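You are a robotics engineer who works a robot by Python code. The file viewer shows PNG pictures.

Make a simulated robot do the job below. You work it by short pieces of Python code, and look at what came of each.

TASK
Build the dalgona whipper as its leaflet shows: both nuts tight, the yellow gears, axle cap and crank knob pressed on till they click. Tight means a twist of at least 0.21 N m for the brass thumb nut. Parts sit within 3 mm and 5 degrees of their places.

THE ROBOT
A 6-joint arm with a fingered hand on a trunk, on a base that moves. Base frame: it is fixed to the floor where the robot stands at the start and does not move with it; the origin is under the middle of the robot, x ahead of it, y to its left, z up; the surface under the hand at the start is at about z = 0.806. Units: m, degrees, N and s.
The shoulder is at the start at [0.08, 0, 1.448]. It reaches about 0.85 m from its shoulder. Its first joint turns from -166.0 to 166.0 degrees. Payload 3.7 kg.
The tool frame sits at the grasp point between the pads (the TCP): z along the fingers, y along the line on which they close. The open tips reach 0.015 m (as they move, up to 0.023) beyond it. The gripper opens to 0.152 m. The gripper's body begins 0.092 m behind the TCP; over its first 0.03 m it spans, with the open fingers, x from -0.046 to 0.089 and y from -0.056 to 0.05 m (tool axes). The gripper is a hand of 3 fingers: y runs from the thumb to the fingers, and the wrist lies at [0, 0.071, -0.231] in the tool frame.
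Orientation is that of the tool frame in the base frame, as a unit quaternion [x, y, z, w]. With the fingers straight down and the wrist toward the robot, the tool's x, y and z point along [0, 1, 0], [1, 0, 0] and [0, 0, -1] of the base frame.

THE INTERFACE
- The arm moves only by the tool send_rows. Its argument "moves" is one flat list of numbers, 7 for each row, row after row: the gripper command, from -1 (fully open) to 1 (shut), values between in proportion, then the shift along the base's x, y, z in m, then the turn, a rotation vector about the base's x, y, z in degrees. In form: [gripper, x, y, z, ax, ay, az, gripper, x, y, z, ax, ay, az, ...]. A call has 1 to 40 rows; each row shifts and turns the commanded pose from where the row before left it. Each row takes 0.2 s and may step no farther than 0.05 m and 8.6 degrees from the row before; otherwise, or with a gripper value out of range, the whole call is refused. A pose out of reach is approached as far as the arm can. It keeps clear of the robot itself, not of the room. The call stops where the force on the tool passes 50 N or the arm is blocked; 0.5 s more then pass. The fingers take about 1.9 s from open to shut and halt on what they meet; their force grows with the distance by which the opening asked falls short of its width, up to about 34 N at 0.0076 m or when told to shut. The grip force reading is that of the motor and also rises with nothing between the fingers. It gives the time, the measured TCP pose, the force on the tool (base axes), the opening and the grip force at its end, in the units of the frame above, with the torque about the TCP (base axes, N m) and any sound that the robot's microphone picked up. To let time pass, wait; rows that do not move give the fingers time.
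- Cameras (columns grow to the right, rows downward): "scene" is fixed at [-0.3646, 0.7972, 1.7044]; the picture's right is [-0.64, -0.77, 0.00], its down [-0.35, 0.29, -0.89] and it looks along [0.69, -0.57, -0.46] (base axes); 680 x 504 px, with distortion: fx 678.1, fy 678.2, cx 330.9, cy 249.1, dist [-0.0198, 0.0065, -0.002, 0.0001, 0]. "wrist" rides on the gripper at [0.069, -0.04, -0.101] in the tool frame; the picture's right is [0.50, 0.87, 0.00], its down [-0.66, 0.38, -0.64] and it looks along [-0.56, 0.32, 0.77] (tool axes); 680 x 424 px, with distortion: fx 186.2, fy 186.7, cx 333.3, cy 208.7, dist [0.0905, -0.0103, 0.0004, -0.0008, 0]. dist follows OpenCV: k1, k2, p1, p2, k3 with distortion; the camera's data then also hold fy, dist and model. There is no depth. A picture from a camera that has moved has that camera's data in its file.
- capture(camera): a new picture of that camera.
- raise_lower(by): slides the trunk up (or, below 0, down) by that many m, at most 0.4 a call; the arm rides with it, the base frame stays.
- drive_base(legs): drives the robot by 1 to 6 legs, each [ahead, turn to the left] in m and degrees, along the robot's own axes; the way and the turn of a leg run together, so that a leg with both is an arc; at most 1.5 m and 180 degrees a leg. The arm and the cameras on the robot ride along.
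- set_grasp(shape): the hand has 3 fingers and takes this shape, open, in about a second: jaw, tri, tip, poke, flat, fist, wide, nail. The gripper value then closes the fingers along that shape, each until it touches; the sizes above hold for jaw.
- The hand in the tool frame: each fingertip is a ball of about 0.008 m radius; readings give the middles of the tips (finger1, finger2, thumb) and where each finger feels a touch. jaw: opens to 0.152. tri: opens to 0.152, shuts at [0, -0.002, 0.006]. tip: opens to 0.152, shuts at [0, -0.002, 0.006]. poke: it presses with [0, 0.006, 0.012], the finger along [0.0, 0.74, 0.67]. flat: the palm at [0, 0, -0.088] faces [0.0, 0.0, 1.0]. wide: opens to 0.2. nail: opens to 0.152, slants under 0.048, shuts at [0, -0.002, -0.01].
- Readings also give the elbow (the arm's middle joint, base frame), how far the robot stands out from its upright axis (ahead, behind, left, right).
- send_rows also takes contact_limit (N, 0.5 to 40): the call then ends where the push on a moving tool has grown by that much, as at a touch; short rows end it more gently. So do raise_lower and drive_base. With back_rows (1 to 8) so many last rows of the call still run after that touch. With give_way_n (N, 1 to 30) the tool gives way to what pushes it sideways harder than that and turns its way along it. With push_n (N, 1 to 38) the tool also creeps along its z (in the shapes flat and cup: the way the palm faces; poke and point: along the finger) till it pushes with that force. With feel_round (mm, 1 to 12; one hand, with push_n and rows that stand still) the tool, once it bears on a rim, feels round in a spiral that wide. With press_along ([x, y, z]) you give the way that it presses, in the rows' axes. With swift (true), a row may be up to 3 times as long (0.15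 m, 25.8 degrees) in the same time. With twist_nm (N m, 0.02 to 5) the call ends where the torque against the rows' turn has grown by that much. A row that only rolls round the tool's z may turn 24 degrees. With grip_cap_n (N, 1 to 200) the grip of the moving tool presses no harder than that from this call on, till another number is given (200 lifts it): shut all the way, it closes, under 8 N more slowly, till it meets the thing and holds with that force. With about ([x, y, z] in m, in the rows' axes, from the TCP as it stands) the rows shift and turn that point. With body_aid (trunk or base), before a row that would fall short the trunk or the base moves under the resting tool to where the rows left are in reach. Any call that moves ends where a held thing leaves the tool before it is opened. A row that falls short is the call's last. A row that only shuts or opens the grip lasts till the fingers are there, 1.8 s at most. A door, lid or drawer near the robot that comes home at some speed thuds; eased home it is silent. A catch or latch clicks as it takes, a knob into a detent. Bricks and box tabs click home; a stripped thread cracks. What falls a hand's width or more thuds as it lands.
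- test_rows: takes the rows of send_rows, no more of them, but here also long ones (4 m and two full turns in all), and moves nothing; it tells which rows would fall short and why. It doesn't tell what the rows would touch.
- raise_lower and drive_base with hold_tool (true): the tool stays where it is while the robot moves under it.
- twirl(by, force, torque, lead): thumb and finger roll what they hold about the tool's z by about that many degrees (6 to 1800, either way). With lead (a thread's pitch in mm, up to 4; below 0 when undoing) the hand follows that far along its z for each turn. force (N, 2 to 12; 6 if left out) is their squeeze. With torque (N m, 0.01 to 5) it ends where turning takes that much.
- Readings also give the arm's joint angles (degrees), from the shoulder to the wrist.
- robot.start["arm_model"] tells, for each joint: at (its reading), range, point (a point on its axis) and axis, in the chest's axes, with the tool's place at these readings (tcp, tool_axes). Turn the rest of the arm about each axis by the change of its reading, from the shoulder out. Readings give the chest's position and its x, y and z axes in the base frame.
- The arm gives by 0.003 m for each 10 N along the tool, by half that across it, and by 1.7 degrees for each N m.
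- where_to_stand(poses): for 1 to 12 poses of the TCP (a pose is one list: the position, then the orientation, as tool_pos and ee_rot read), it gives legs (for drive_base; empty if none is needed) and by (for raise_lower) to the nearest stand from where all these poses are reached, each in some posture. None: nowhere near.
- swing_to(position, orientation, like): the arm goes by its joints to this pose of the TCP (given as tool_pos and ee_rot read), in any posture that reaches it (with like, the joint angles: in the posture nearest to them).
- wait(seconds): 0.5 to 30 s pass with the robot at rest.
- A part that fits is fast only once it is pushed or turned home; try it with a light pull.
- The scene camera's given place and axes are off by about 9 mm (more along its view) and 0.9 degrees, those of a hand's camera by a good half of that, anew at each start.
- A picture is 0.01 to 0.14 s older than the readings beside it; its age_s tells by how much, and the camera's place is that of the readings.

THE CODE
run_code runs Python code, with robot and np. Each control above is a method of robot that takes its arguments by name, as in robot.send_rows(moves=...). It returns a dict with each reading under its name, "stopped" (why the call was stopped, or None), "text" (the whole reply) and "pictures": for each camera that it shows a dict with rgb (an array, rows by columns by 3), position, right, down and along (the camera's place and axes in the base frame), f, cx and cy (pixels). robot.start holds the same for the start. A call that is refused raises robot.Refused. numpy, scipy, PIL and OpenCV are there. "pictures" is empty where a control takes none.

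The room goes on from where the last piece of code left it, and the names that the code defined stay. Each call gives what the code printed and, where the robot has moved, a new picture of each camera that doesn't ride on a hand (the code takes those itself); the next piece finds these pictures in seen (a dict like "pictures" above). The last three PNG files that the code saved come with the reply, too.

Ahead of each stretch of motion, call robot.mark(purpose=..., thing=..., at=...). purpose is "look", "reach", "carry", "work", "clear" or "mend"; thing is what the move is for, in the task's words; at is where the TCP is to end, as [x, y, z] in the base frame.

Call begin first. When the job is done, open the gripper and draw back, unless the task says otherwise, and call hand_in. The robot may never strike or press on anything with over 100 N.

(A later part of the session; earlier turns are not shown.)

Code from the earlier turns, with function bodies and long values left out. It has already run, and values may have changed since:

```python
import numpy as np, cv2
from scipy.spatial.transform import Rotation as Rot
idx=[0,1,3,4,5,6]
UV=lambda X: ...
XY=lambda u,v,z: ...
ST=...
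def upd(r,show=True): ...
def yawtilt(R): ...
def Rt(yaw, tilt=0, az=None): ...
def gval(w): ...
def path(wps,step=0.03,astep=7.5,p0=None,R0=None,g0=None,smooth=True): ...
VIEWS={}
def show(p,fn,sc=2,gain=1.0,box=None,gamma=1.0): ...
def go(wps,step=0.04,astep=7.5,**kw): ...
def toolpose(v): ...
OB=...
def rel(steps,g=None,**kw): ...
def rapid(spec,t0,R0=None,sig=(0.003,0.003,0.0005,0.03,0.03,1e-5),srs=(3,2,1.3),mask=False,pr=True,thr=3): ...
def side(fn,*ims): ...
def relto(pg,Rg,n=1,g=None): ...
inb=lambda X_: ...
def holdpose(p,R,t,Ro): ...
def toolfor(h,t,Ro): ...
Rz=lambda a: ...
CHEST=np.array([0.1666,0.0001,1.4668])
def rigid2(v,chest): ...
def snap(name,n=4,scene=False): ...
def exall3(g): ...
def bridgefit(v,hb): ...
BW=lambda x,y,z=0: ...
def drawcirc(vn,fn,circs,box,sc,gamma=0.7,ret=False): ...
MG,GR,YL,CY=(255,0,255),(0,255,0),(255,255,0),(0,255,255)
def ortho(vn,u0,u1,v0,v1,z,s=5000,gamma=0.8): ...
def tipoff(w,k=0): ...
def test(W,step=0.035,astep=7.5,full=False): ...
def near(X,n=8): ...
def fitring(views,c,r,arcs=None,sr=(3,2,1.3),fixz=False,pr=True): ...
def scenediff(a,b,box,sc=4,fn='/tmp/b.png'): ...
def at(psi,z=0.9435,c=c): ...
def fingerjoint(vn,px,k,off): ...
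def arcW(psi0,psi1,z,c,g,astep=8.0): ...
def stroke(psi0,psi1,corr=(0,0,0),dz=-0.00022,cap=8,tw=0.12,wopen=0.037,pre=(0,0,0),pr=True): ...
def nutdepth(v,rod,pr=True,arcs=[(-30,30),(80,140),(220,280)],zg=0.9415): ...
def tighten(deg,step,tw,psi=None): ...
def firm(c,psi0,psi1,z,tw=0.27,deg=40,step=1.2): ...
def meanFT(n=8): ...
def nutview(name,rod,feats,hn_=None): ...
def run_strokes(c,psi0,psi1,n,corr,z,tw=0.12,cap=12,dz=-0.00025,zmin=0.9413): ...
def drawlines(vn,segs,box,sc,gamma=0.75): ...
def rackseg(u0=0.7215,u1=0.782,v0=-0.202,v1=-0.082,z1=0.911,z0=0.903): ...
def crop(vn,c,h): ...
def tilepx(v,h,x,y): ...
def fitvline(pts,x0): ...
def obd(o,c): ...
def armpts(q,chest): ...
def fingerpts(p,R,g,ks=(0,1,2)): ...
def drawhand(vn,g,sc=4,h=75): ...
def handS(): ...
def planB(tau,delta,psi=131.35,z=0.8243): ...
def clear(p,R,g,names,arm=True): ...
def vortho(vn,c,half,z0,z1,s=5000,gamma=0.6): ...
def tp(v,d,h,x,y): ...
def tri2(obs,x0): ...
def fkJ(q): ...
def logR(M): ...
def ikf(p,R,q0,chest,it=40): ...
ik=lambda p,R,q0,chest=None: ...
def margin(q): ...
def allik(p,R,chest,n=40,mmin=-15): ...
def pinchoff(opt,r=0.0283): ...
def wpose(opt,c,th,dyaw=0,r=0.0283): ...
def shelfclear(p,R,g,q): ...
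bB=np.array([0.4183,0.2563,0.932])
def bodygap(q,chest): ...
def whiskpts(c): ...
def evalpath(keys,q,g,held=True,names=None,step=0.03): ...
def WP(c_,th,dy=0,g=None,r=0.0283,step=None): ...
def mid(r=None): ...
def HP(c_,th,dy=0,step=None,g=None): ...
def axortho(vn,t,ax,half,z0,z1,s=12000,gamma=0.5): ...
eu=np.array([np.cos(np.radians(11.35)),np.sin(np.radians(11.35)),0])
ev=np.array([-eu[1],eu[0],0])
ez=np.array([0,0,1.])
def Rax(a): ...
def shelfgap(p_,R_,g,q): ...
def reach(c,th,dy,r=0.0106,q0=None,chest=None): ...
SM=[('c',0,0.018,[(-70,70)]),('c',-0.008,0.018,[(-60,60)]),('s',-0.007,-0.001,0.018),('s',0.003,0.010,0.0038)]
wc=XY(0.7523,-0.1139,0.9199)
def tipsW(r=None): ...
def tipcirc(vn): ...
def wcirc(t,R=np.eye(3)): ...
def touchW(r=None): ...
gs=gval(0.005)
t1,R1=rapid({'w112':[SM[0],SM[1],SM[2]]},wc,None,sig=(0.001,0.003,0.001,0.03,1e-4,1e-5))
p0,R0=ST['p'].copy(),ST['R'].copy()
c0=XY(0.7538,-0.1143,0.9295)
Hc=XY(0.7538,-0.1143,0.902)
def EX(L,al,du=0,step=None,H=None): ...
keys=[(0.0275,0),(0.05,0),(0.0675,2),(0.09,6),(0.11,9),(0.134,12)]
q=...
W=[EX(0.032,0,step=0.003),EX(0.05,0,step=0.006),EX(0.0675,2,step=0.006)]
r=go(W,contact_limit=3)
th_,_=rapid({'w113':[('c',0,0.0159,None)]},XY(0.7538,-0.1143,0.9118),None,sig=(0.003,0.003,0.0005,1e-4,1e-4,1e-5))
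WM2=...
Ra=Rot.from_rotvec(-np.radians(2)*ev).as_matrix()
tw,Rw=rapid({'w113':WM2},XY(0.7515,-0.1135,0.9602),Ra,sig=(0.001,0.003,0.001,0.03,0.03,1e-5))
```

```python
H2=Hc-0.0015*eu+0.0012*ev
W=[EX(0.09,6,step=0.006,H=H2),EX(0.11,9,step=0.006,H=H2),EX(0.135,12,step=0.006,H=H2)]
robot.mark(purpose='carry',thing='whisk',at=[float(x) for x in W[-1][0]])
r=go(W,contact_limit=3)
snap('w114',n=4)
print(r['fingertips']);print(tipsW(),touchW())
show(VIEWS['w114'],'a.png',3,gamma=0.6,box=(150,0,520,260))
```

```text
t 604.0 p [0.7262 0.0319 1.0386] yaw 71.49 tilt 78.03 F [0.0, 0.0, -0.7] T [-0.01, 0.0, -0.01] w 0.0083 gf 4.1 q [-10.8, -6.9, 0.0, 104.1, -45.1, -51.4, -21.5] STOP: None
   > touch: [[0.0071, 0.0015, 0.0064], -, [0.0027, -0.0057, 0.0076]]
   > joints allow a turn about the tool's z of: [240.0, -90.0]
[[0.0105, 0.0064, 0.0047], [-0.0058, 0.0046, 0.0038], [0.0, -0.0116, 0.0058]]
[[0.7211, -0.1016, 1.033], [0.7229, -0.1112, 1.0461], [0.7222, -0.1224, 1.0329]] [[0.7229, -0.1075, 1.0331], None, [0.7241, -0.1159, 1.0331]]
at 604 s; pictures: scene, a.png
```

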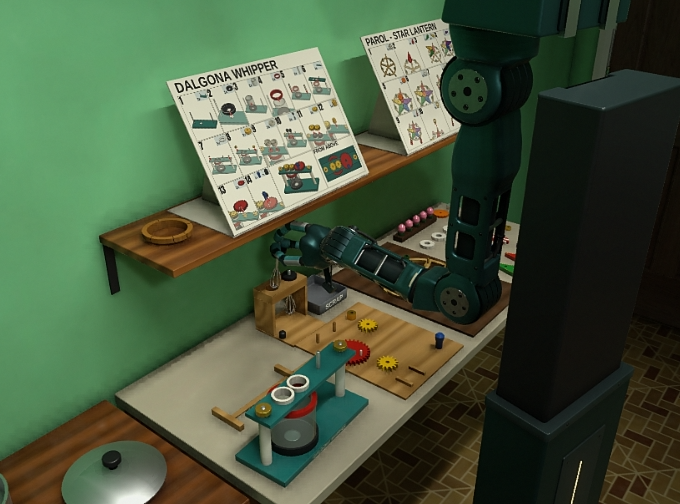

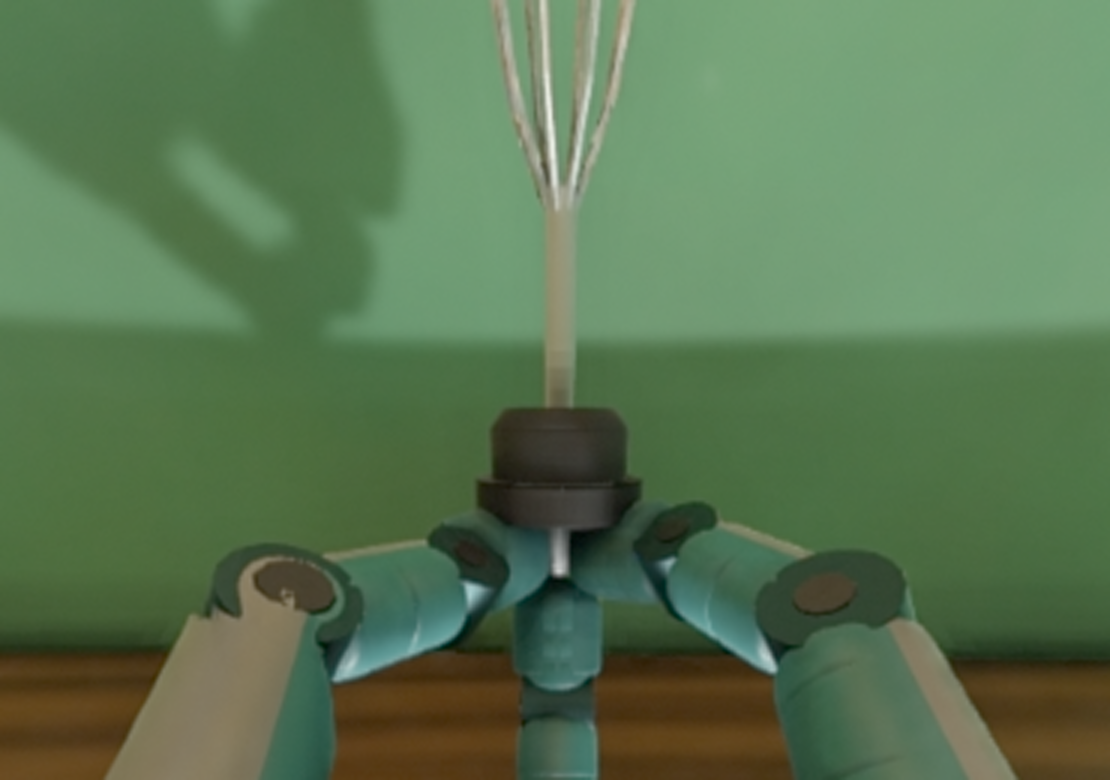

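```python
snap('w115',n=6,scene=True)
Ra=Rot.from_rotvec(-np.radians(10)*ev).as_matrix()
WM3=[('c',-0.008,0.018,[(-50,50)]),('c',0,0.018,[(-25,25)]),('s',-0.019,-0.010,0.015),('s',-0.052,-0.026,0.003),('c',-0.023,0.012,[(-50,50)])]
pc=(np.array(XY(*touchW()[0]))+XY(*touchW()[2]))/2
tw,Rw=rapid({'w115':WM3},pc-0.009*Ra[:,2],Ra,sig=(0.001,0.003,0.002,0.06,0.06,1e-5));print(UV(tw),[round(Rw[:,2]@e,3) for e in (eu,ev)],'tip',UV(tw-0.110*Rw[:,2]))
def wfull(tw,Rw): return wcirc(tw,Rw)+[(tw-0.019*Rw[:,2],0.015,GR,Rw),(tw-0.023*Rw[:,2],0.012,GR,Rw),(tw-0.055*Rw[:,2],0.003,GR,Rw),(tw-0.088*Rw[:,2],0.0135,CY,Rw),(tw-0.110*Rw[:,2],0.002,CY,Rw)]
drawcirc('w115','a.png',wfull(tw,Rw),(285,0,385,200),5,gamma=0.6)
drawcirc('Sw115','b.png',wfull(tw,Rw)[-2:]+[(XY(0.7528,-0.1143,0.9122),0.0154,YL)],(240,215,330,320),9,gamma=0.6)
show(VIEWS['Sw115'],'c.png',9,gamma=0.6,box=(240,215,330,320))
```

```text
fit [0.7367 0.0333 1.0258] axis [-0.1764 -0.0319  0.9838] yaw -0.15 sd [ 0.52  0.14  0.12  3.95 13.3   0.01] [('w115', 'c', 13, 0.4), ('w115', 'c', 7, 0.44), ('w115', 's', 24, 0.11), ('w115', 's', 24, 0.09), ('w115', 'c', 14, 0.08)]
[ 0.7288 -0.1124  1.0258] [np.float64(-0.179), np.float64(0.003)] tip [ 0.7485 -0.1127  0.9176]
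at 604 s; pictures: a.png, b.png, c.png
```

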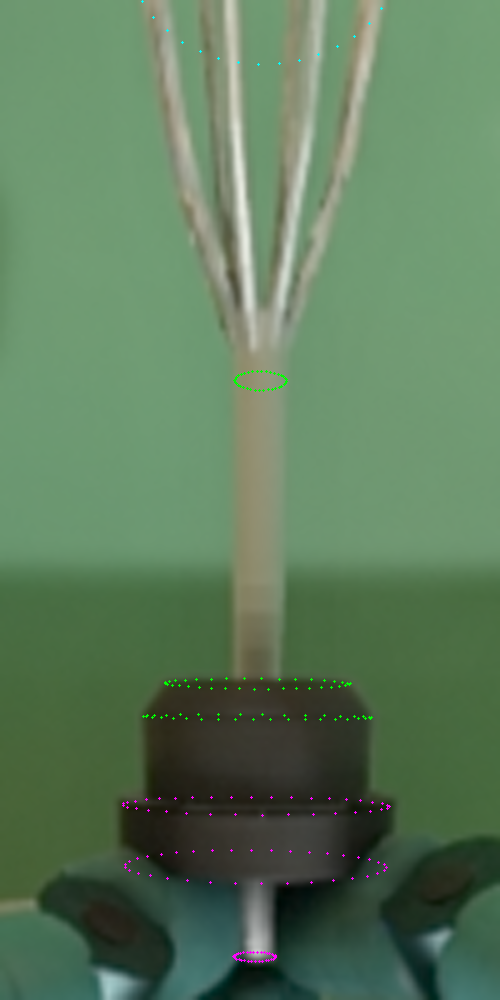

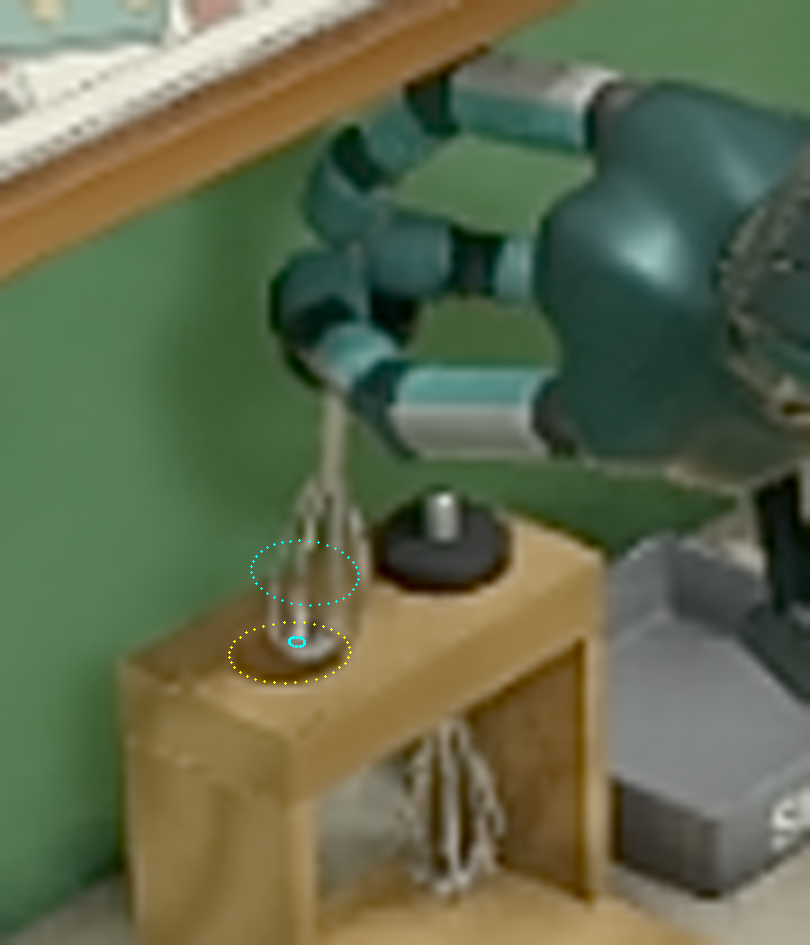

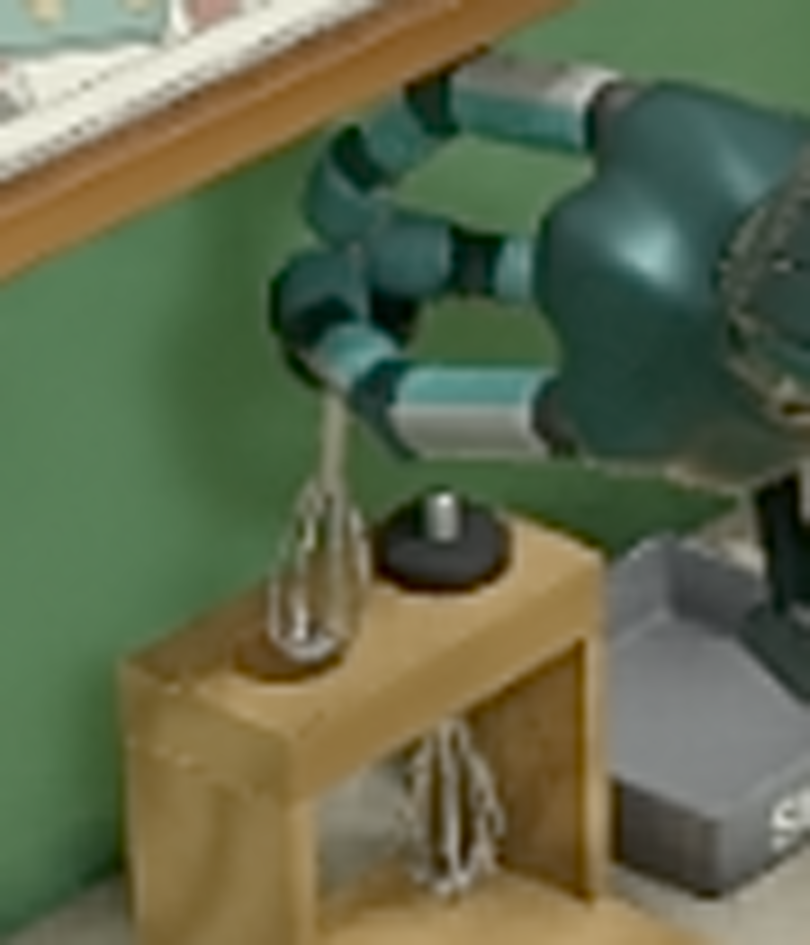

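```python
axw=-0.15*eu+0.003*ev+0.9887*ez
twc=XY(0.7252,-0.1122,1.0248)
Wt_=ST['R'].T@(twc-ST['p']);Wa_=ST['R'].T@axw/np.linalg.norm(axw)
print(Wt_,Wa_)
def TP(top,th,dy,step=None,g=None,roll=0):
    R_=Rz(dy)@Rot.from_rotvec(np.radians(roll)*eu).as_matrix()@Rt(71.35,th,191.35);w=(np.array(top)-R_@Wt_,R_,gs if g is None else g);return w if step is None else w+(step,)
for th in (68,69,70):
    a_=TP(twc,th,0)[1]@Wa_;print(th,round(a_@eu,3),round(a_@ev,3))
def evalW(W,held=True,step=0.02,astep=5,names=None,q=None):
    P=path([w[:3] for w in W],step,astep);q=ST['q'].copy() if q is None else q;mm=99;bg=1;sg=(1,);oc={}
    for i,(p_,R_,g_) in enumerate(P):
        q,e=ikf(p_,R_,q,CHEST);m_=margin(q) if e<0.05 else -50
        if m_<mm: mm=m_;im=i
        bg=min(bg,bodygap(q,CHEST));s_=shelfgap(p_,R_,g_,q)
        if s_[0]<sg[0]: sg=s_+(i,)
        S=[(x,r,'hand') for x,r in fingerpts(p_,R_,g_)+armpts(q,CHEST)]
        if held: S+=[(p_+R_@(Wt_-d*Wa_),r,'whisk') for d,r in ((0.097,0.013),(0.085,0.0135),(0.07,0.01),(0.05,0.004),(0.02,0.015))]
        for nm in (names or OB):
            for x,r,w in S:
                d=obd(OB[nm],x)-r
                if d<oc.get((nm,w),(0.02,))[0]: oc[nm,w]=(round(float(d),4),i)
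    print('n',len(P),'margin %.1f at %d'%(mm,im),'body %.3f'%bg,'shelf',sg,'q',q[idx].round(0));print('  ',oc)
topB=np.array([bB[0],bB[1],0.932+0.110+0.008])
W=[TP(XY(0.720,-0.112,1.0305),78,0,0.004),TP(XY(0.70,-0.11,1.0315),78,0,0.012),TP(XY(0.635,-0.085,1.032),77,0,0.025),TP(XY(0.585,0.0,1.045),75,2,0.035),TP((0.53,0.21,1.056),72,9,0.035),TP((bB[0]+0.04,bB[1]+0.002,1.056),70,26,0.025),TP(topB,69.4,35,0.015)]
evalW(W,names=[n for n in OB if n not in ('wh1','wh1s','table','mat','spL','spR')])
test(W,astep=5)
```

```text
[ 0.0117 -0.0064  0.0105] [-0.8121  0.4669 -0.35  ]
68 0.026 -0.002
69 0.009 -0.002
70 -0.009 -0.002
n 26 margin 12.4 at 21 body -0.004 shelf (0.0117, 14, [0.636, 1.106], 3) q [ -96.  -25.  131.  -57. -101.   -2.]
   {('rackTop', 'whisk'): (0.0039, 0), ('rackL', 'whisk'): (0.0136, 0), ('br7', 'whisk'): (0.016, 25), ('br8', 'whisk'): (0.016, 25), ('br9', 'whisk'): (0.016, 25), ('br10', 'whisk'): (0.016, 25), ('bushB', 'whisk'): (0.008, 25), ('bushA', 'whisk'): (0.0172, 25)}
20 rows: would fall short: row 8, 9, 10, 11, 12, 13, 14, 15, 16, 17, 18, 19, 20 (row 8: the arm would meet the robot's body; short by 0.029 m and 1.0 degrees; another posture of the arm reaches the last pose; with body_aid the robot looks for a place from which the rows are in reach)
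fingertips at the last pose, as now bent (base frame):
at 604 s; pictures: scene
```

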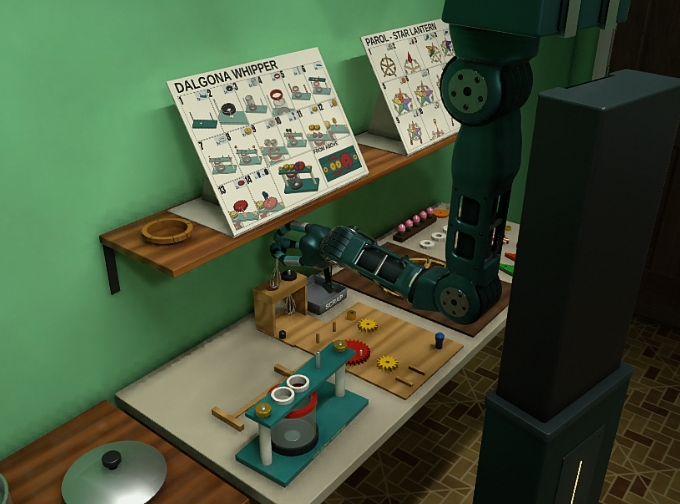

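```python
def score(W,step=0.02,q=None):
    P=path([w[:3] for w in W],step,5);q=ST['q'].copy() if q is None else q;mm=99;bg=1;sg=1;L=0;dq=0
    for i,(p_,R_,g_) in enumerate(P):
        q0=q;q,e=ikf(p_,R_,q,CHEST);mm=min(mm,margin(q) if e<0.05 else -50);bg=min(bg,bodygap(q,CHEST));sg=min(sg,shelfgap(p_,R_,g_,q)[0])
        if i: L+=np.linalg.norm(p_-P[i-1][0]);dq=max(dq,np.abs(q-q0).max())
    return round(mm,1),round(bg,3),sg,round(L,3),round(dq,1)
for (u2,v2),(u3,v3,d3),(x4,y4,d4) in [((0.68,-0.07),(0.64,0.02,0),(0.55,0.225,6)),((0.69,-0.06),(0.65,0.03,0),(0.555,0.235,6)),((0.67,-0.07),(0.625,0.02,-3),(0.54,0.22,5)),((0.69,-0.07),(0.655,0.02,3),(0.56,0.24,12)),((0.68,-0.07),(0.64,0.02,-5),(0.54,0.225,3))]:
    W=[TP(XY(0.720,-0.112,1.0305),78,0,0.004),TP(XY(0.705,-0.105,1.0315),78,0,0.012),TP(XY(u2,v2,1.031),78,0,0.025),TP(XY(u3,v3,1.032),76,d3,0.035),TP((x4,y4,1.05),72,d4,0.035),TP((bB[0]+0.045,bB[1]+0.005,1.056),70,26,0.025),TP(topB,69.4,35,0.015)]
    print(score(W));test(W,astep=5)
```

```text
(np.float64(12.4), np.float64(0.04), 0.0117, np.float64(0.412), np.float64(5.2))
22 rows: every row is in reach
fingertips at the last pose, as now bent (base frame): [[0.411, 0.26, 1.06], [0.42, 0.256, 1.072], [0.426, 0.247, 1.059]]
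(np.float64(12.5), np.float64(0.052), 0.0115, np.float64(0.418), np.float64(4.9))
22 rows: every row is in reach
fingertips at the last pose, as now bent (base frame): [[0.411, 0.26, 1.06], [0.42, 0.256, 1.072], [0.426, 0.247, 1.059]]
(np.float64(9.7), np.float64(0.032), 0.0117, np.float64(0.409), np.float64(5.1))
21 rows: every row is in reach
fingertips at the last pose, as now bent (base frame): [[0.411, 0.26, 1.06], [0.42, 0.256, 1.072], [0.426, 0.247, 1.059]]
(np.float64(13.7), np.float64(0.048), 0.0115, np.float64(0.422), np.float64(4.6))
21 rows: every row is in reach
fingertips at the last pose, as now bent (base frame): [[0.411, 0.26, 1.06], [0.42, 0.256, 1.072], [0.426, 0.246, 1.059]]
(np.float64(7.2), np.float64(0.041), 0.0117, np.float64(0.409), np.float64(6.1))
22 rows: every row is in reach
fingertips at the last pose, as now bent (base frame): [[0.411, 0.26, 1.06], [0.42, 0.256, 1.072], [0.426, 0.246, 1.059]]
at 604 s; pictures: scene
```

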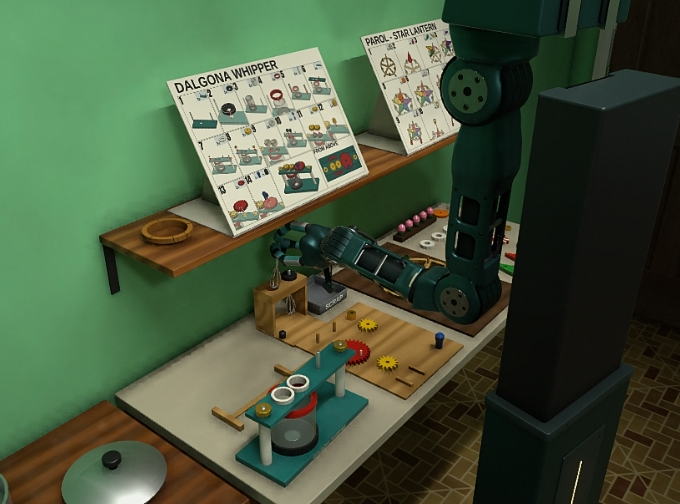

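```python
W=[TP(XY(0.720,-0.112,1.0305),78,0,0.004),TP(XY(0.705,-0.105,1.0315),78,0,0.009),TP(XY(0.69,-0.07,1.031),78,0,0.02),TP(XY(0.655,0.02,1.032),76,3,0.028),TP((0.56,0.24,1.05),72,12,0.028),TP((bB[0]+0.045,bB[1]+0.005,1.056),70,26,0.026),TP(topB+[0.012,0.001,0.002],69.5,33,0.018),TP(topB,69.4,35,0.007)]
evalW(W,names=[n for n in OB if n not in ('wh1','wh1s','table','mat','spL','spR')])
t_=test(W,astep=5)
if 'every row' in t_:
    robot.mark(purpose='carry',thing='whisk',at=[float(x) for x in W[-1][0]])
    r=go(W,astep=5)
    snap('w116',n=6,scene=True)
    print(r['fingertips']);print(tipsW(),touchW())
    show(VIEWS['w116'],'a.png',2,gamma=0.7)
    show(VIEWS['Sw116'],'b.png',5,gamma=0.7,box=(200,240,400,440))
```

```text
n 25 margin 13.7 at 21 body 0.048 shelf (0.0115, 16, [0.636, 1.107], 6) q [ -96.  -25.  131.  -57. -101.   -2.]
   {('rackTop', 'whisk'): (0.0039, 0), ('rackL', 'whisk'): (0.0136, 0), ('bushB', 'whisk'): (0.008, 24), ('br7', 'whisk'): (0.016, 24), ('br8', 'whisk'): (0.016, 24), ('br9', 'whisk'): (0.016, 24), ('br10', 'whisk'): (0.016, 24), ('bushA', 'whisk'): (0.0172, 24)}
23 rows: every row is in reach
fingertips at the last pose, as now bent (base frame): [[0.41, 0.26, 1.06], [0.42, 0.256, 1.072], [0.426, 0.247, 1.059]]
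t 609.1 p [0.4154 0.2507 1.0654] yaw 106.36 tilt 69.36 F [0.2, 0.5, 0.1] T [0.01, 0.01, 0.0] w 0.0081 gf 3.8 q [-95.8, -25.3, 0.0, 131.1, -56.6, -100.6, -2.7] STOP: None
   > touch: [[0.007, 0.0016, 0.0071], -, [0.002, -0.0052, 0.0064]]
   > joints allow a turn about the tool's z of: [90.0, -140.0]
[[0.0108, 0.0058, 0.0051], [-0.0058, 0.0046, 0.0038], [-0.0001, -0.0111, 0.0059]]
[[0.4532, 0.1745, 1.0584], [0.4615, 0.1689, 1.0717], [0.4656, 0.1587, 1.059]] [[0.4582, 0.1712, 1.0588], None, [0.4628, 0.1642, 1.0599]]
at 609 s; pictures: scene, a.png, b.png
```

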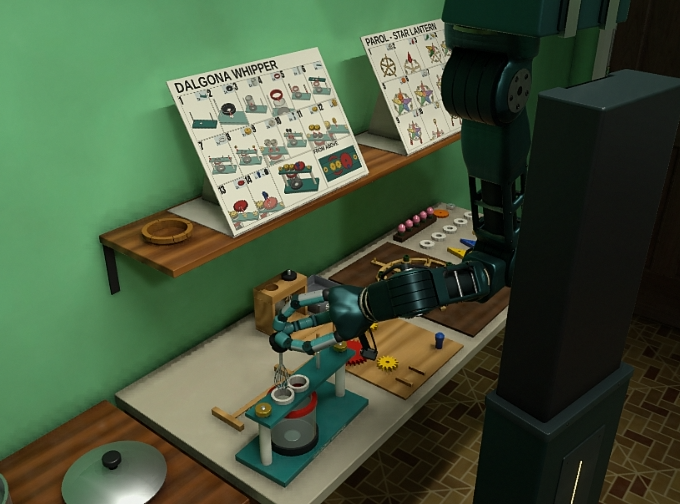

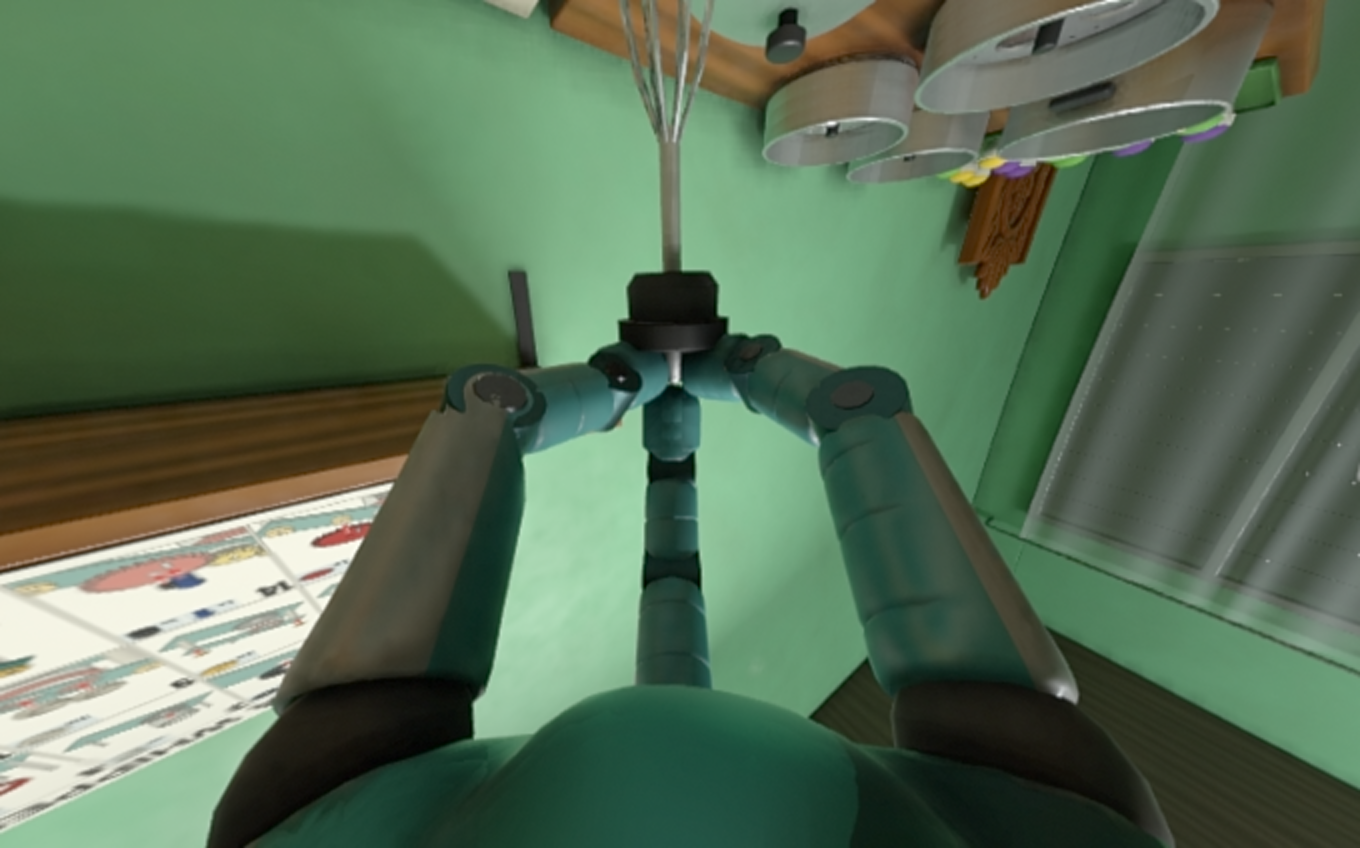

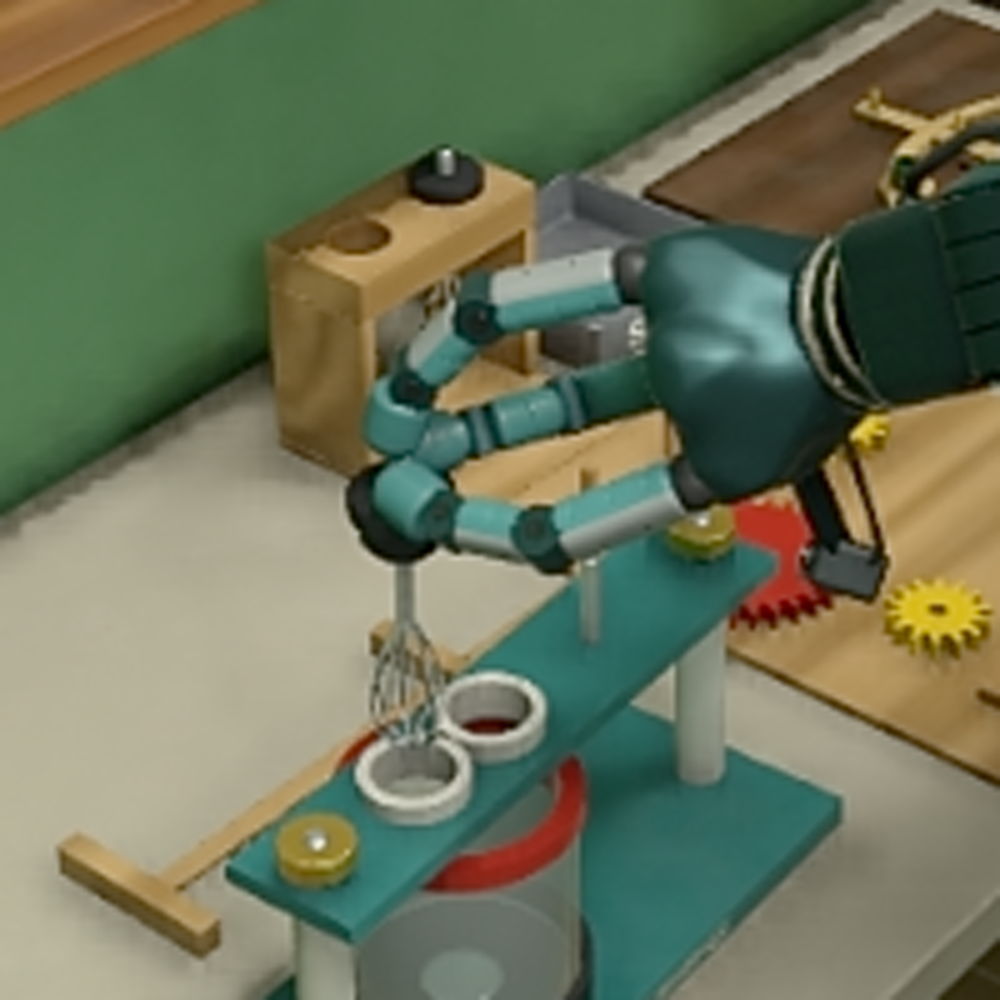

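```python
def whiskfit(vn,t0=None,sigd=0.001):
    p_,R_=toolpose(vn);t0=p_+R_@Wt_ if t0 is None else t0;Ra=Rax(R_@Wa_)
    WMw=[('c',-0.008,0.018,[(-50,50)]),('s',-0.019,-0.010,0.0147),('s',-0.052,-0.026,0.003),('c',-0.023,0.012,[(-50,50)])]
    WMs=[('s',-0.056,-0.036,0.003),('c',0,0.018,[(200,300)])]
    return rapid({vn:WMw,'S'+vn:WMs[:1]},t0,Ra,sig=(sigd,sigd,0.002,0.04,0.04,1e-5))
tw,Rw=whiskfit('w116')
p_,R_=toolpose('w116');print('pred',p_+R_@Wt_,R_@Wa_,'tip',tw-0.1*Rw[:,2],'bB',bB)
tb,_=rapid({'Sw116':[('c',0,0.0154,[(-120,120)]),('c',0,0.0205,[(-150,-90),(90,120)]),('c',-0.008,0.0205,[(-70,70)])]},bB,None,sig=(0.002,0.002,0.0001,1e-4,1e-4,1e-5))
drawcirc('Sw116','b.png',wfull(tw,Rw)+[(bB,0.0154,YL),(bB,0.0205,YL)],(255,325,315,410),12,gamma=0.7)
drawcirc('w116','a.png',wfull(tw,Rw),(285,0,385,200),5,gamma=0.6)
show(VIEWS['Sw116'],'c.png',12,gamma=0.7,box=(255,325,315,410))
```

```text
fit [0.4192 0.2556 1.0504] axis [-0.0509 -0.0063  0.9987] yaw -0.01 sd [0.34 0.36 0.13 8.1  7.61 0.01] [('w116', 'c', 10, 0.22), ('w116', 's', 24, 0.13), ('w116', 's', 24, 0.12), ('w116', 'c', 14, 0.21), ('Sw116', 's', 24, 0.26)]
pred [0.4191 0.2552 1.05  ] [0.003  0.0005 1.    ] tip [0.4243 0.2563 0.9506] bB [0.4183 0.2563 0.932 ]
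fit [0.4193 0.2561 0.932 ] axis [ 0. -0.  1.] yaw 0.00 sd [0.25 0.25 0.1  0.1  0.1  0.01] [('Sw116', 'c', 32, 0.04), ('Sw116', 'c', 12, 0.1), ('Sw116', 'c', 18, 0.07)]
at 609 s; pictures: b.png, a.png, c.png
```

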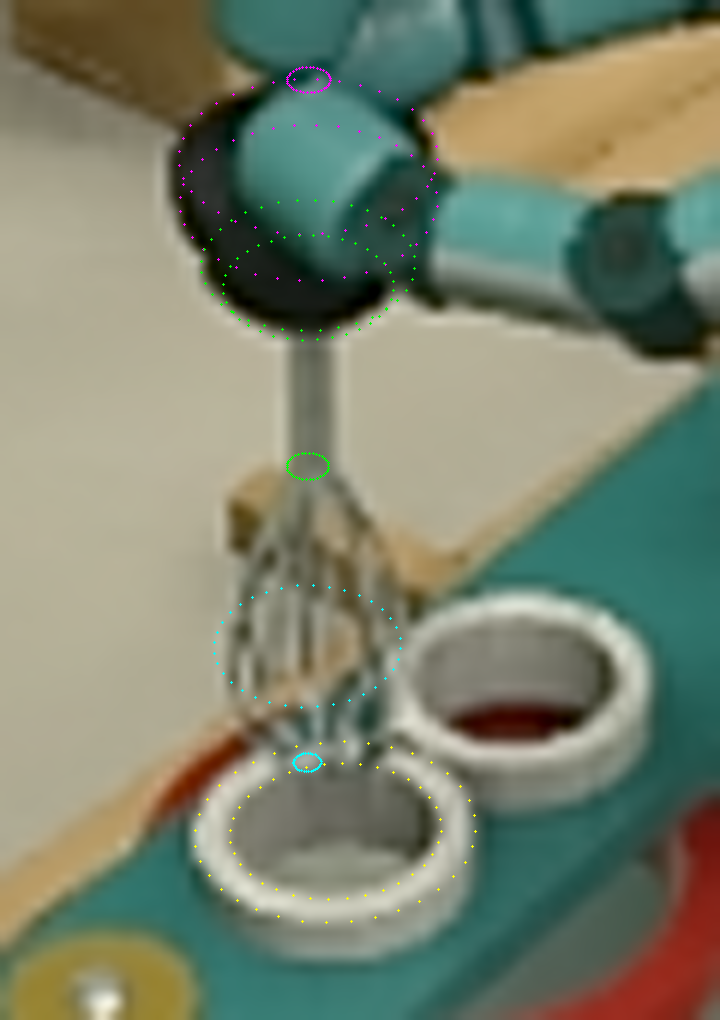

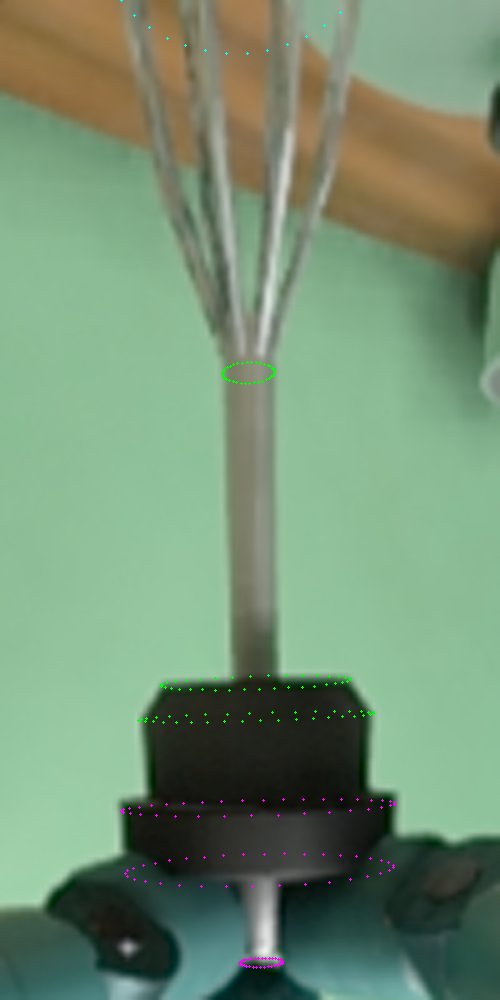

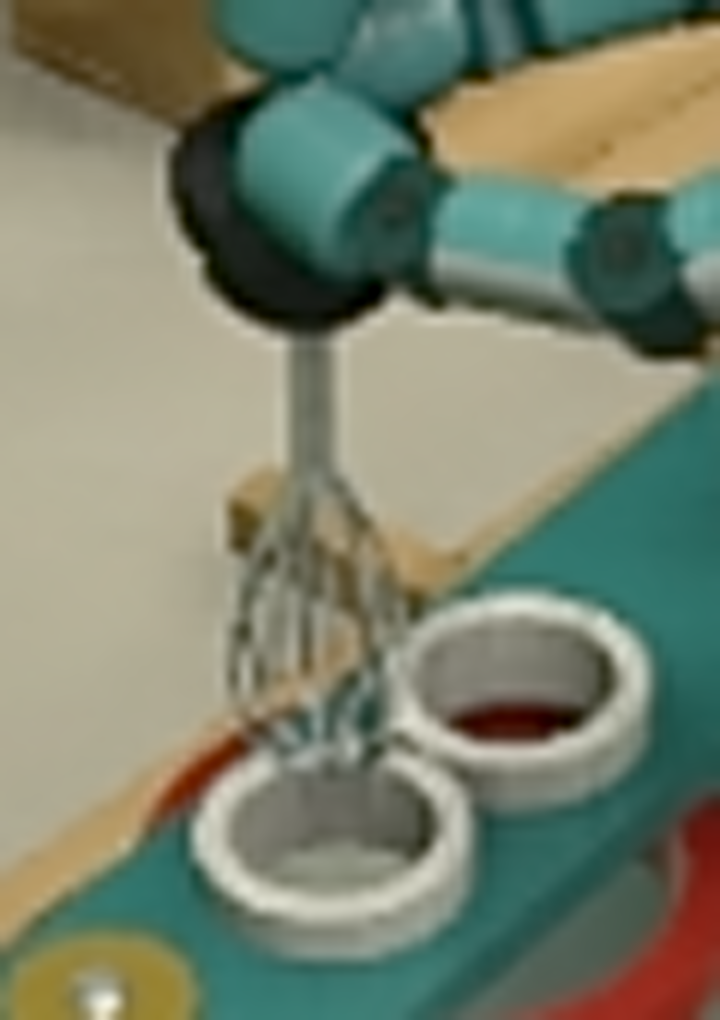

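```python
p_,R_=toolpose('w116');ST['p'],ST['R']=p_.copy(),R_.copy()
top_=np.array([0.4199,0.2564,1.0504]);ax_=np.array([-0.0267,0.0186,1]);ax_/=np.linalg.norm(ax_)
Wt_=R_.T@(top_-p_);Wa_=R_.T@ax_
Rv=Rax(ax_).T@R_
def VP(xy,z,step=None,R=None):
    R=Rv if R is None else R;w=(np.array([xy[0],xy[1],z])-R@Wt_,R,gs);return w if step is None else w+(step,)
tB=(0.4186,0.2565)
W=[VP(tB,1.046,0.003),VP(tB,1.02,0.005),VP(tB,0.9625,0.008)]
print(yawtilt(Rv));evalW(W,held=False,names=['axle','nutL','nutR','bushA','bushB','br6','br7','br8','br9','br10','base','glass'])
t_=test(W,astep=1.0)
if 'every row' in t_:
    robot.mark(purpose='carry',thing='whisk',at=[float(x) for x in VP(tB,0.940)[0]])
    r=go(W,astep=1.0,contact_limit=2.5)
    snap('w117',n=6,scene=True)
    print(r['fingertips']);print(tipsW(),touchW())
    show(VIEWS['w117'],'a.png',3,gamma=0.7,box=(130,0,540,260))
    show(VIEWS['Sw117'],'b.png',7,gamma=0.7,box=(230,330,360,460))
```

```text
(np.float64(105.13284989648164), np.float64(69.09961197176847))
n 7 margin 14.3 at 0 body 0.085 shelf (0.1711, 21, [0.465, 1.074], 0) q [-95. -26. 113. -54. -89.  13.]
   {}
16 rows: every row is in reach
fingertips at the last pose, as now bent (base frame): [[0.409, 0.26, 0.972], [0.419, 0.256, 0.985], [0.424, 0.247, 0.972]]
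t 613.5 p [0.4156 0.2506 0.9789] yaw 105.08 tilt 69.19 F [0.5, 0.0, -0.5] T [0.0, -0.02, 0.01] w 0.0087 gf 3.7 q [-95.0, -25.4, 0.0, 112.5, -53.9, -88.7, 13.3] STOP: None
   > touch: [[0.0069, 0.0009, 0.007], -, [0.0025, -0.0051, 0.0069]]
   > joints allow a turn about the tool's z of: [90.0, -140.0]
[[0.0105, 0.006, 0.0049], [-0.0065, 0.0031, 0.0023], [0.0, -0.0111, 0.0053]]
[[0.4526, 0.1748, 0.9713], [0.461, 0.1667, 0.9843], [0.4645, 0.1587, 0.9711]] [[0.4579, 0.1709, 0.9709], None, [0.4623, 0.165, 0.9715]]
at 614 s; pictures: scene, a.png, b.png
```

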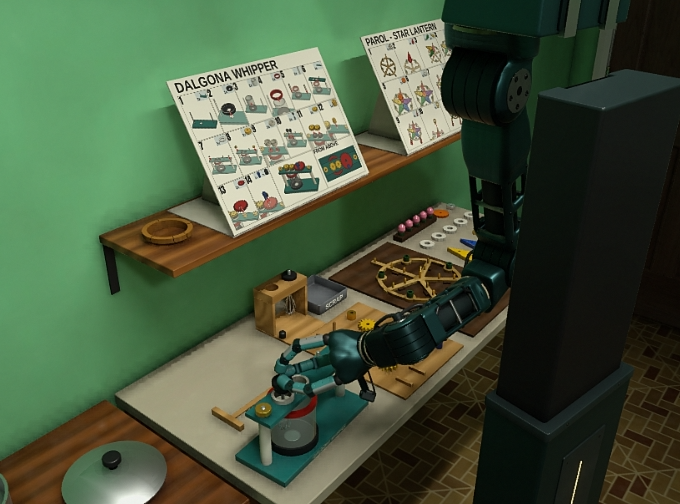

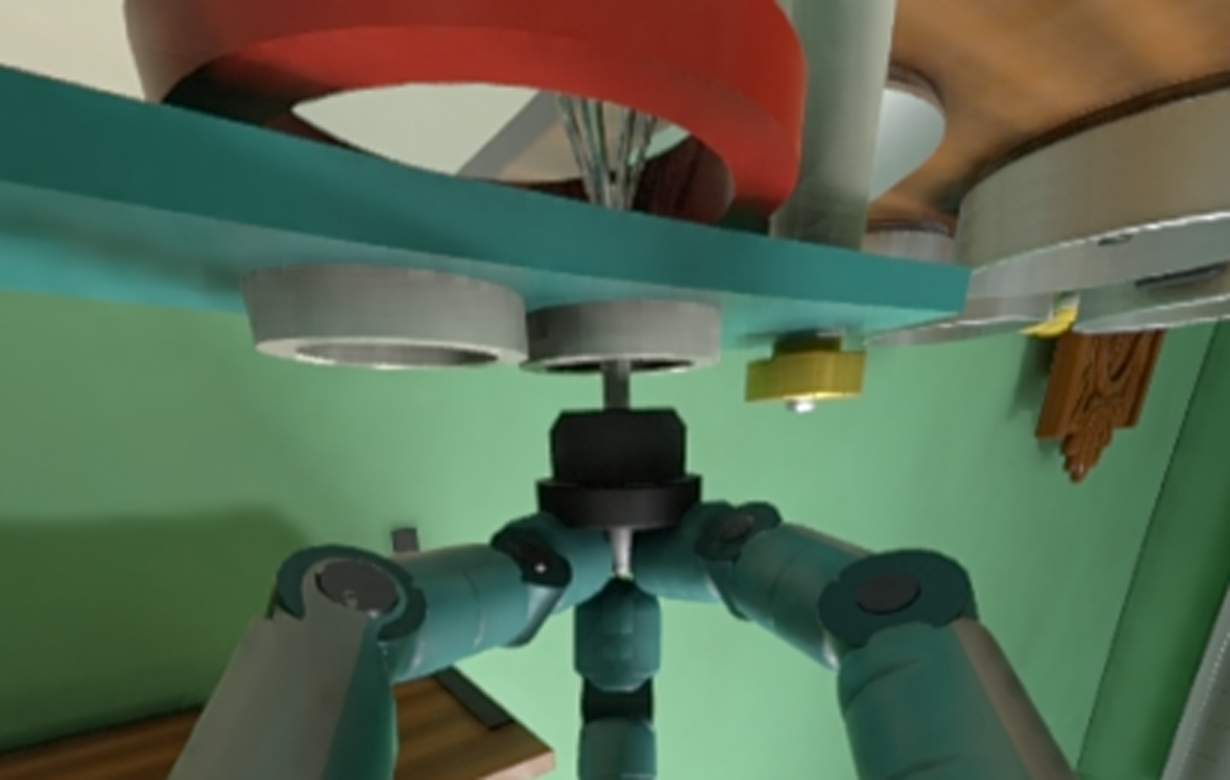

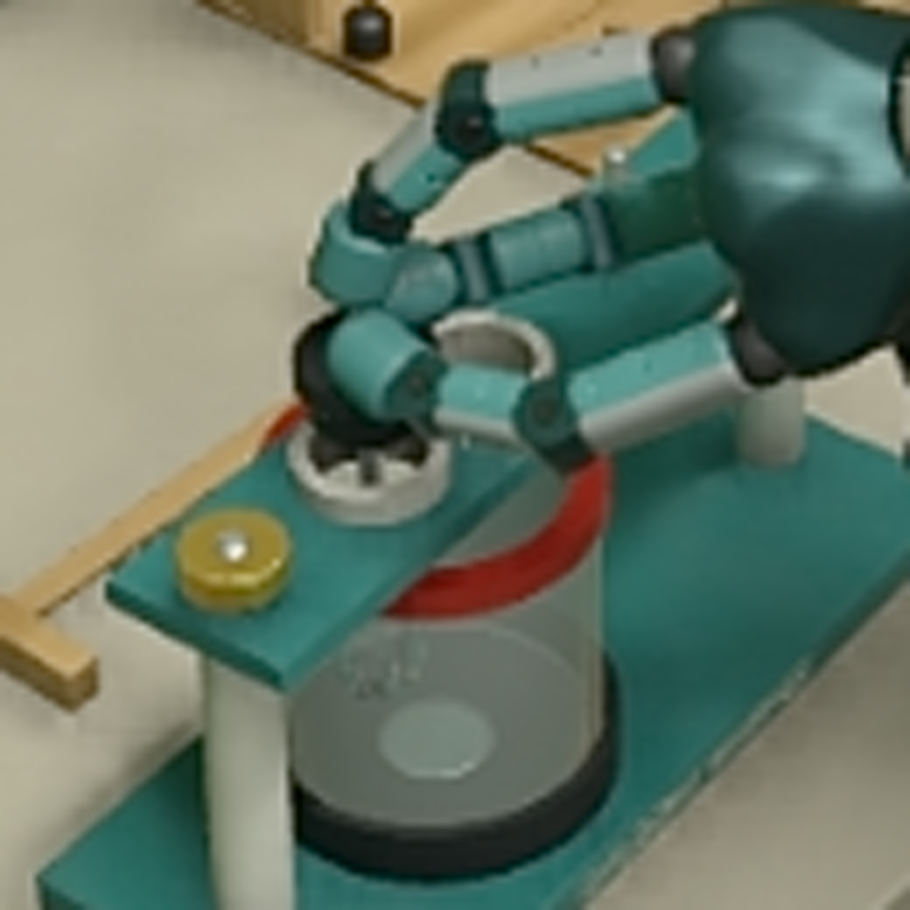

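```python
el=np.array([-0.724,0.690,0])
st=[0.0005*el-0.003*ez]+[-0.003*ez]*5+[-0.002*ez]*2+[-0.001*ez]*3
r=rel([list(s) for s in st],contact_limit=3)
snap('w118',n=4,scene=True)
print(r['fingertips']);print(tipsW(),touchW(),'disc top by tool',ST['p']+ST['R']@Wt_)
show(VIEWS['w118'],'a.png',6,gamma=0.6,box=(230,100,440,230))
```

```text
t 616.5 p [0.4147 0.2517 0.9552] yaw 105.08 tilt 69.19 F [0.2, 0.4, 1.3] T [0.01, -0.02, 0.0] w 0.0075 gf 5.3 q [-95.5, -24.6, 0.0, 107.0, -54.0, -86.3, 17.3] STOP: stopped in row 11: the force on the tool changed by as much as was asked; the commanded pose now lies on the row's line, as far along as the tool got
   > touch: [[0.0074, 0.002, 0.0061], -, [0.003, -0.0052, 0.0068]]
   > joints allow a turn about the tool's z of: [90.0, -140.0]
   > stopped in row 11: the force on the tool changed by as much as was asked; the commanded pose now lies on the row's line, as far along as the tool got
[[0.0105, 0.006, 0.0049], [-0.0039, 0.0032, 0.0032], [0.0005, -0.0106, 0.0058]]
[[0.4515, 0.1748, 0.9483], [0.4592, 0.168, 0.959], [0.4634, 0.1595, 0.9477]] [[0.4555, 0.1715, 0.9484], None, [0.461, 0.165, 0.9481]] disc top by tool [0.4181 0.2566 0.9396]
at 617 s; pictures: scene, a.png
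```

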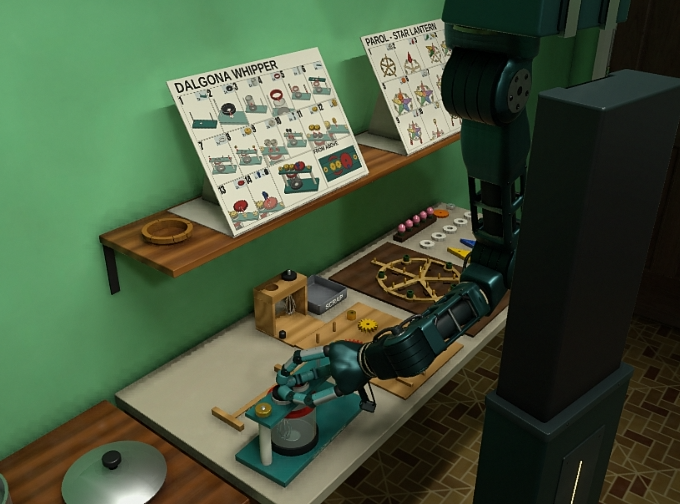

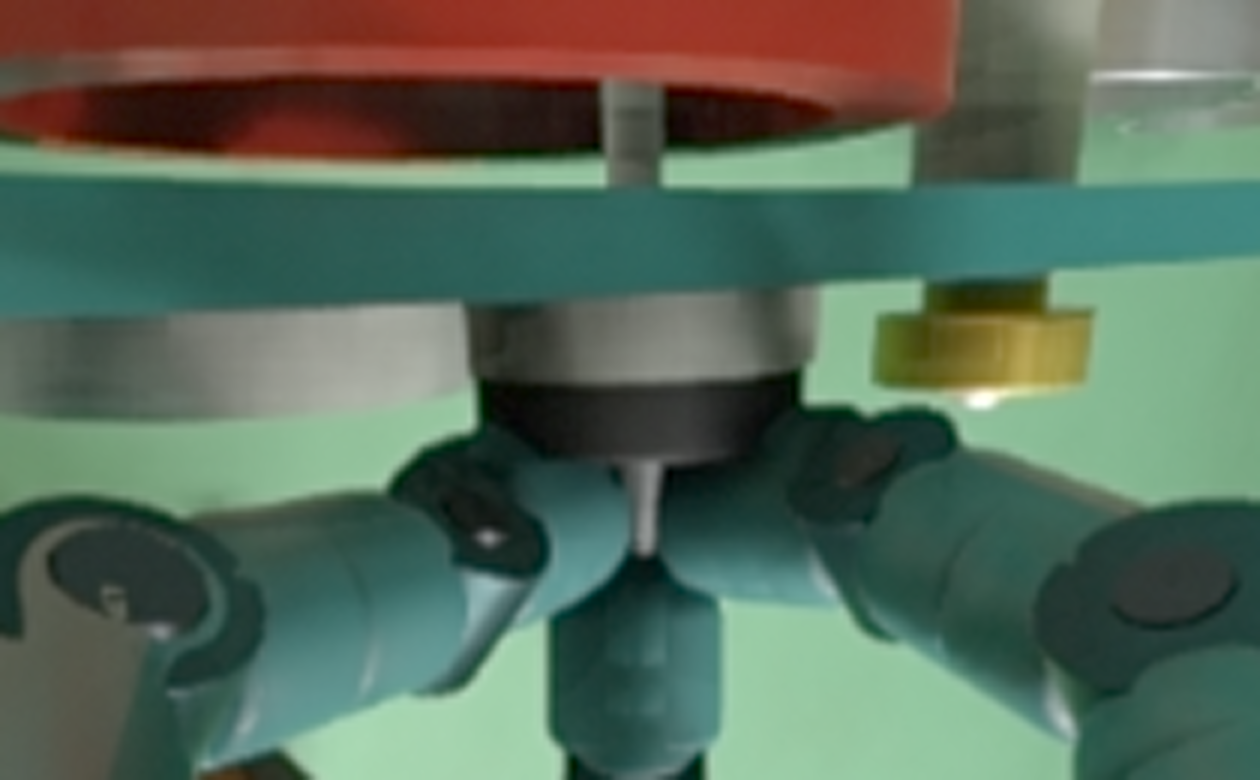

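```python
go_=gval(0.018)
w2=XY(0.7528,-0.1738,0.9199)
def WQ(c,th,dy,step=None,g=None): return WP(c,th,dy,go_ if g is None else g,0.017,step)
p1=ST['p'].copy();R1=ST['R'].copy()
W=[(p1+[0,0,0.002],R1,go_,0.003),(p1+[0,0,0.006],R1,go_,0.004),(p1+[0,0,0.02],R1,go_,0.014),WQ((0.435,0.262,1.005),68,28,0.035),WQ((0.49,0.262,1.025),68,19,0.04),WQ((0.575,0.225,1.02),68,9,0.045),WQ(XY(0.665,0.0,0.995),68,2,0.045),WQ(XY(0.72,-0.13,0.968),66.5,0,0.045),WQ(XY(0.745,-0.169,0.948),66,0,0.025),WQ(XY(0.7515,-0.1738,0.938),66,0,0.008)]
evalW(W,held=False,names=[n for n in OB if n not in ('wh1','wh1s','spL','spR')]);print(score(W))
t_=test(W,astep=6)
```

```text
n 34 margin 14.7 at 9 body 0.066 shelf (0.0389, 16, [0.615, 1.083], 18) q [  0.   4.  82. -38. -44. -33.]
   {('br3', 'hand'): (0.0159, 1), ('br4', 'hand'): (0.0097, 0), ('br5', 'hand'): (0.0094, 0), ('br6', 'hand'): (0.0094, 0), ('br7', 'hand'): (0.0104, 0), ('br8', 'hand'): (0.0121, 1), ('br9', 'hand'): (0.0129, 1), ('br10', 'hand'): (0.0138, 1), ('br11', 'hand'): (0.0169, 1), ('bushA', 'hand'): (0.0029, 0), ('bushB', 'hand'): (0.006, 0), ('axle', 'hand'): (0.0146, 15), ('wh2s', 'hand'): (0.0035, 33), ('wh2', 'hand'): (0.0095, 33), ('rackTop', 'hand'): (0.0152, 33), ('rackR', 'hand'): (0.0169, 33)}
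(np.float64(14.7), np.float64(0.066), 0.0389, np.float64(0.547), np.float64(4.4))
22 rows: every row is in reach
fingertips at the last pose, as now bent (base frame): [[0.77, -0.012, 0.942], [0.774, -0.021, 0.953], [0.775, -0.03, 0.942]]
at 617 s; pictures: scene
```

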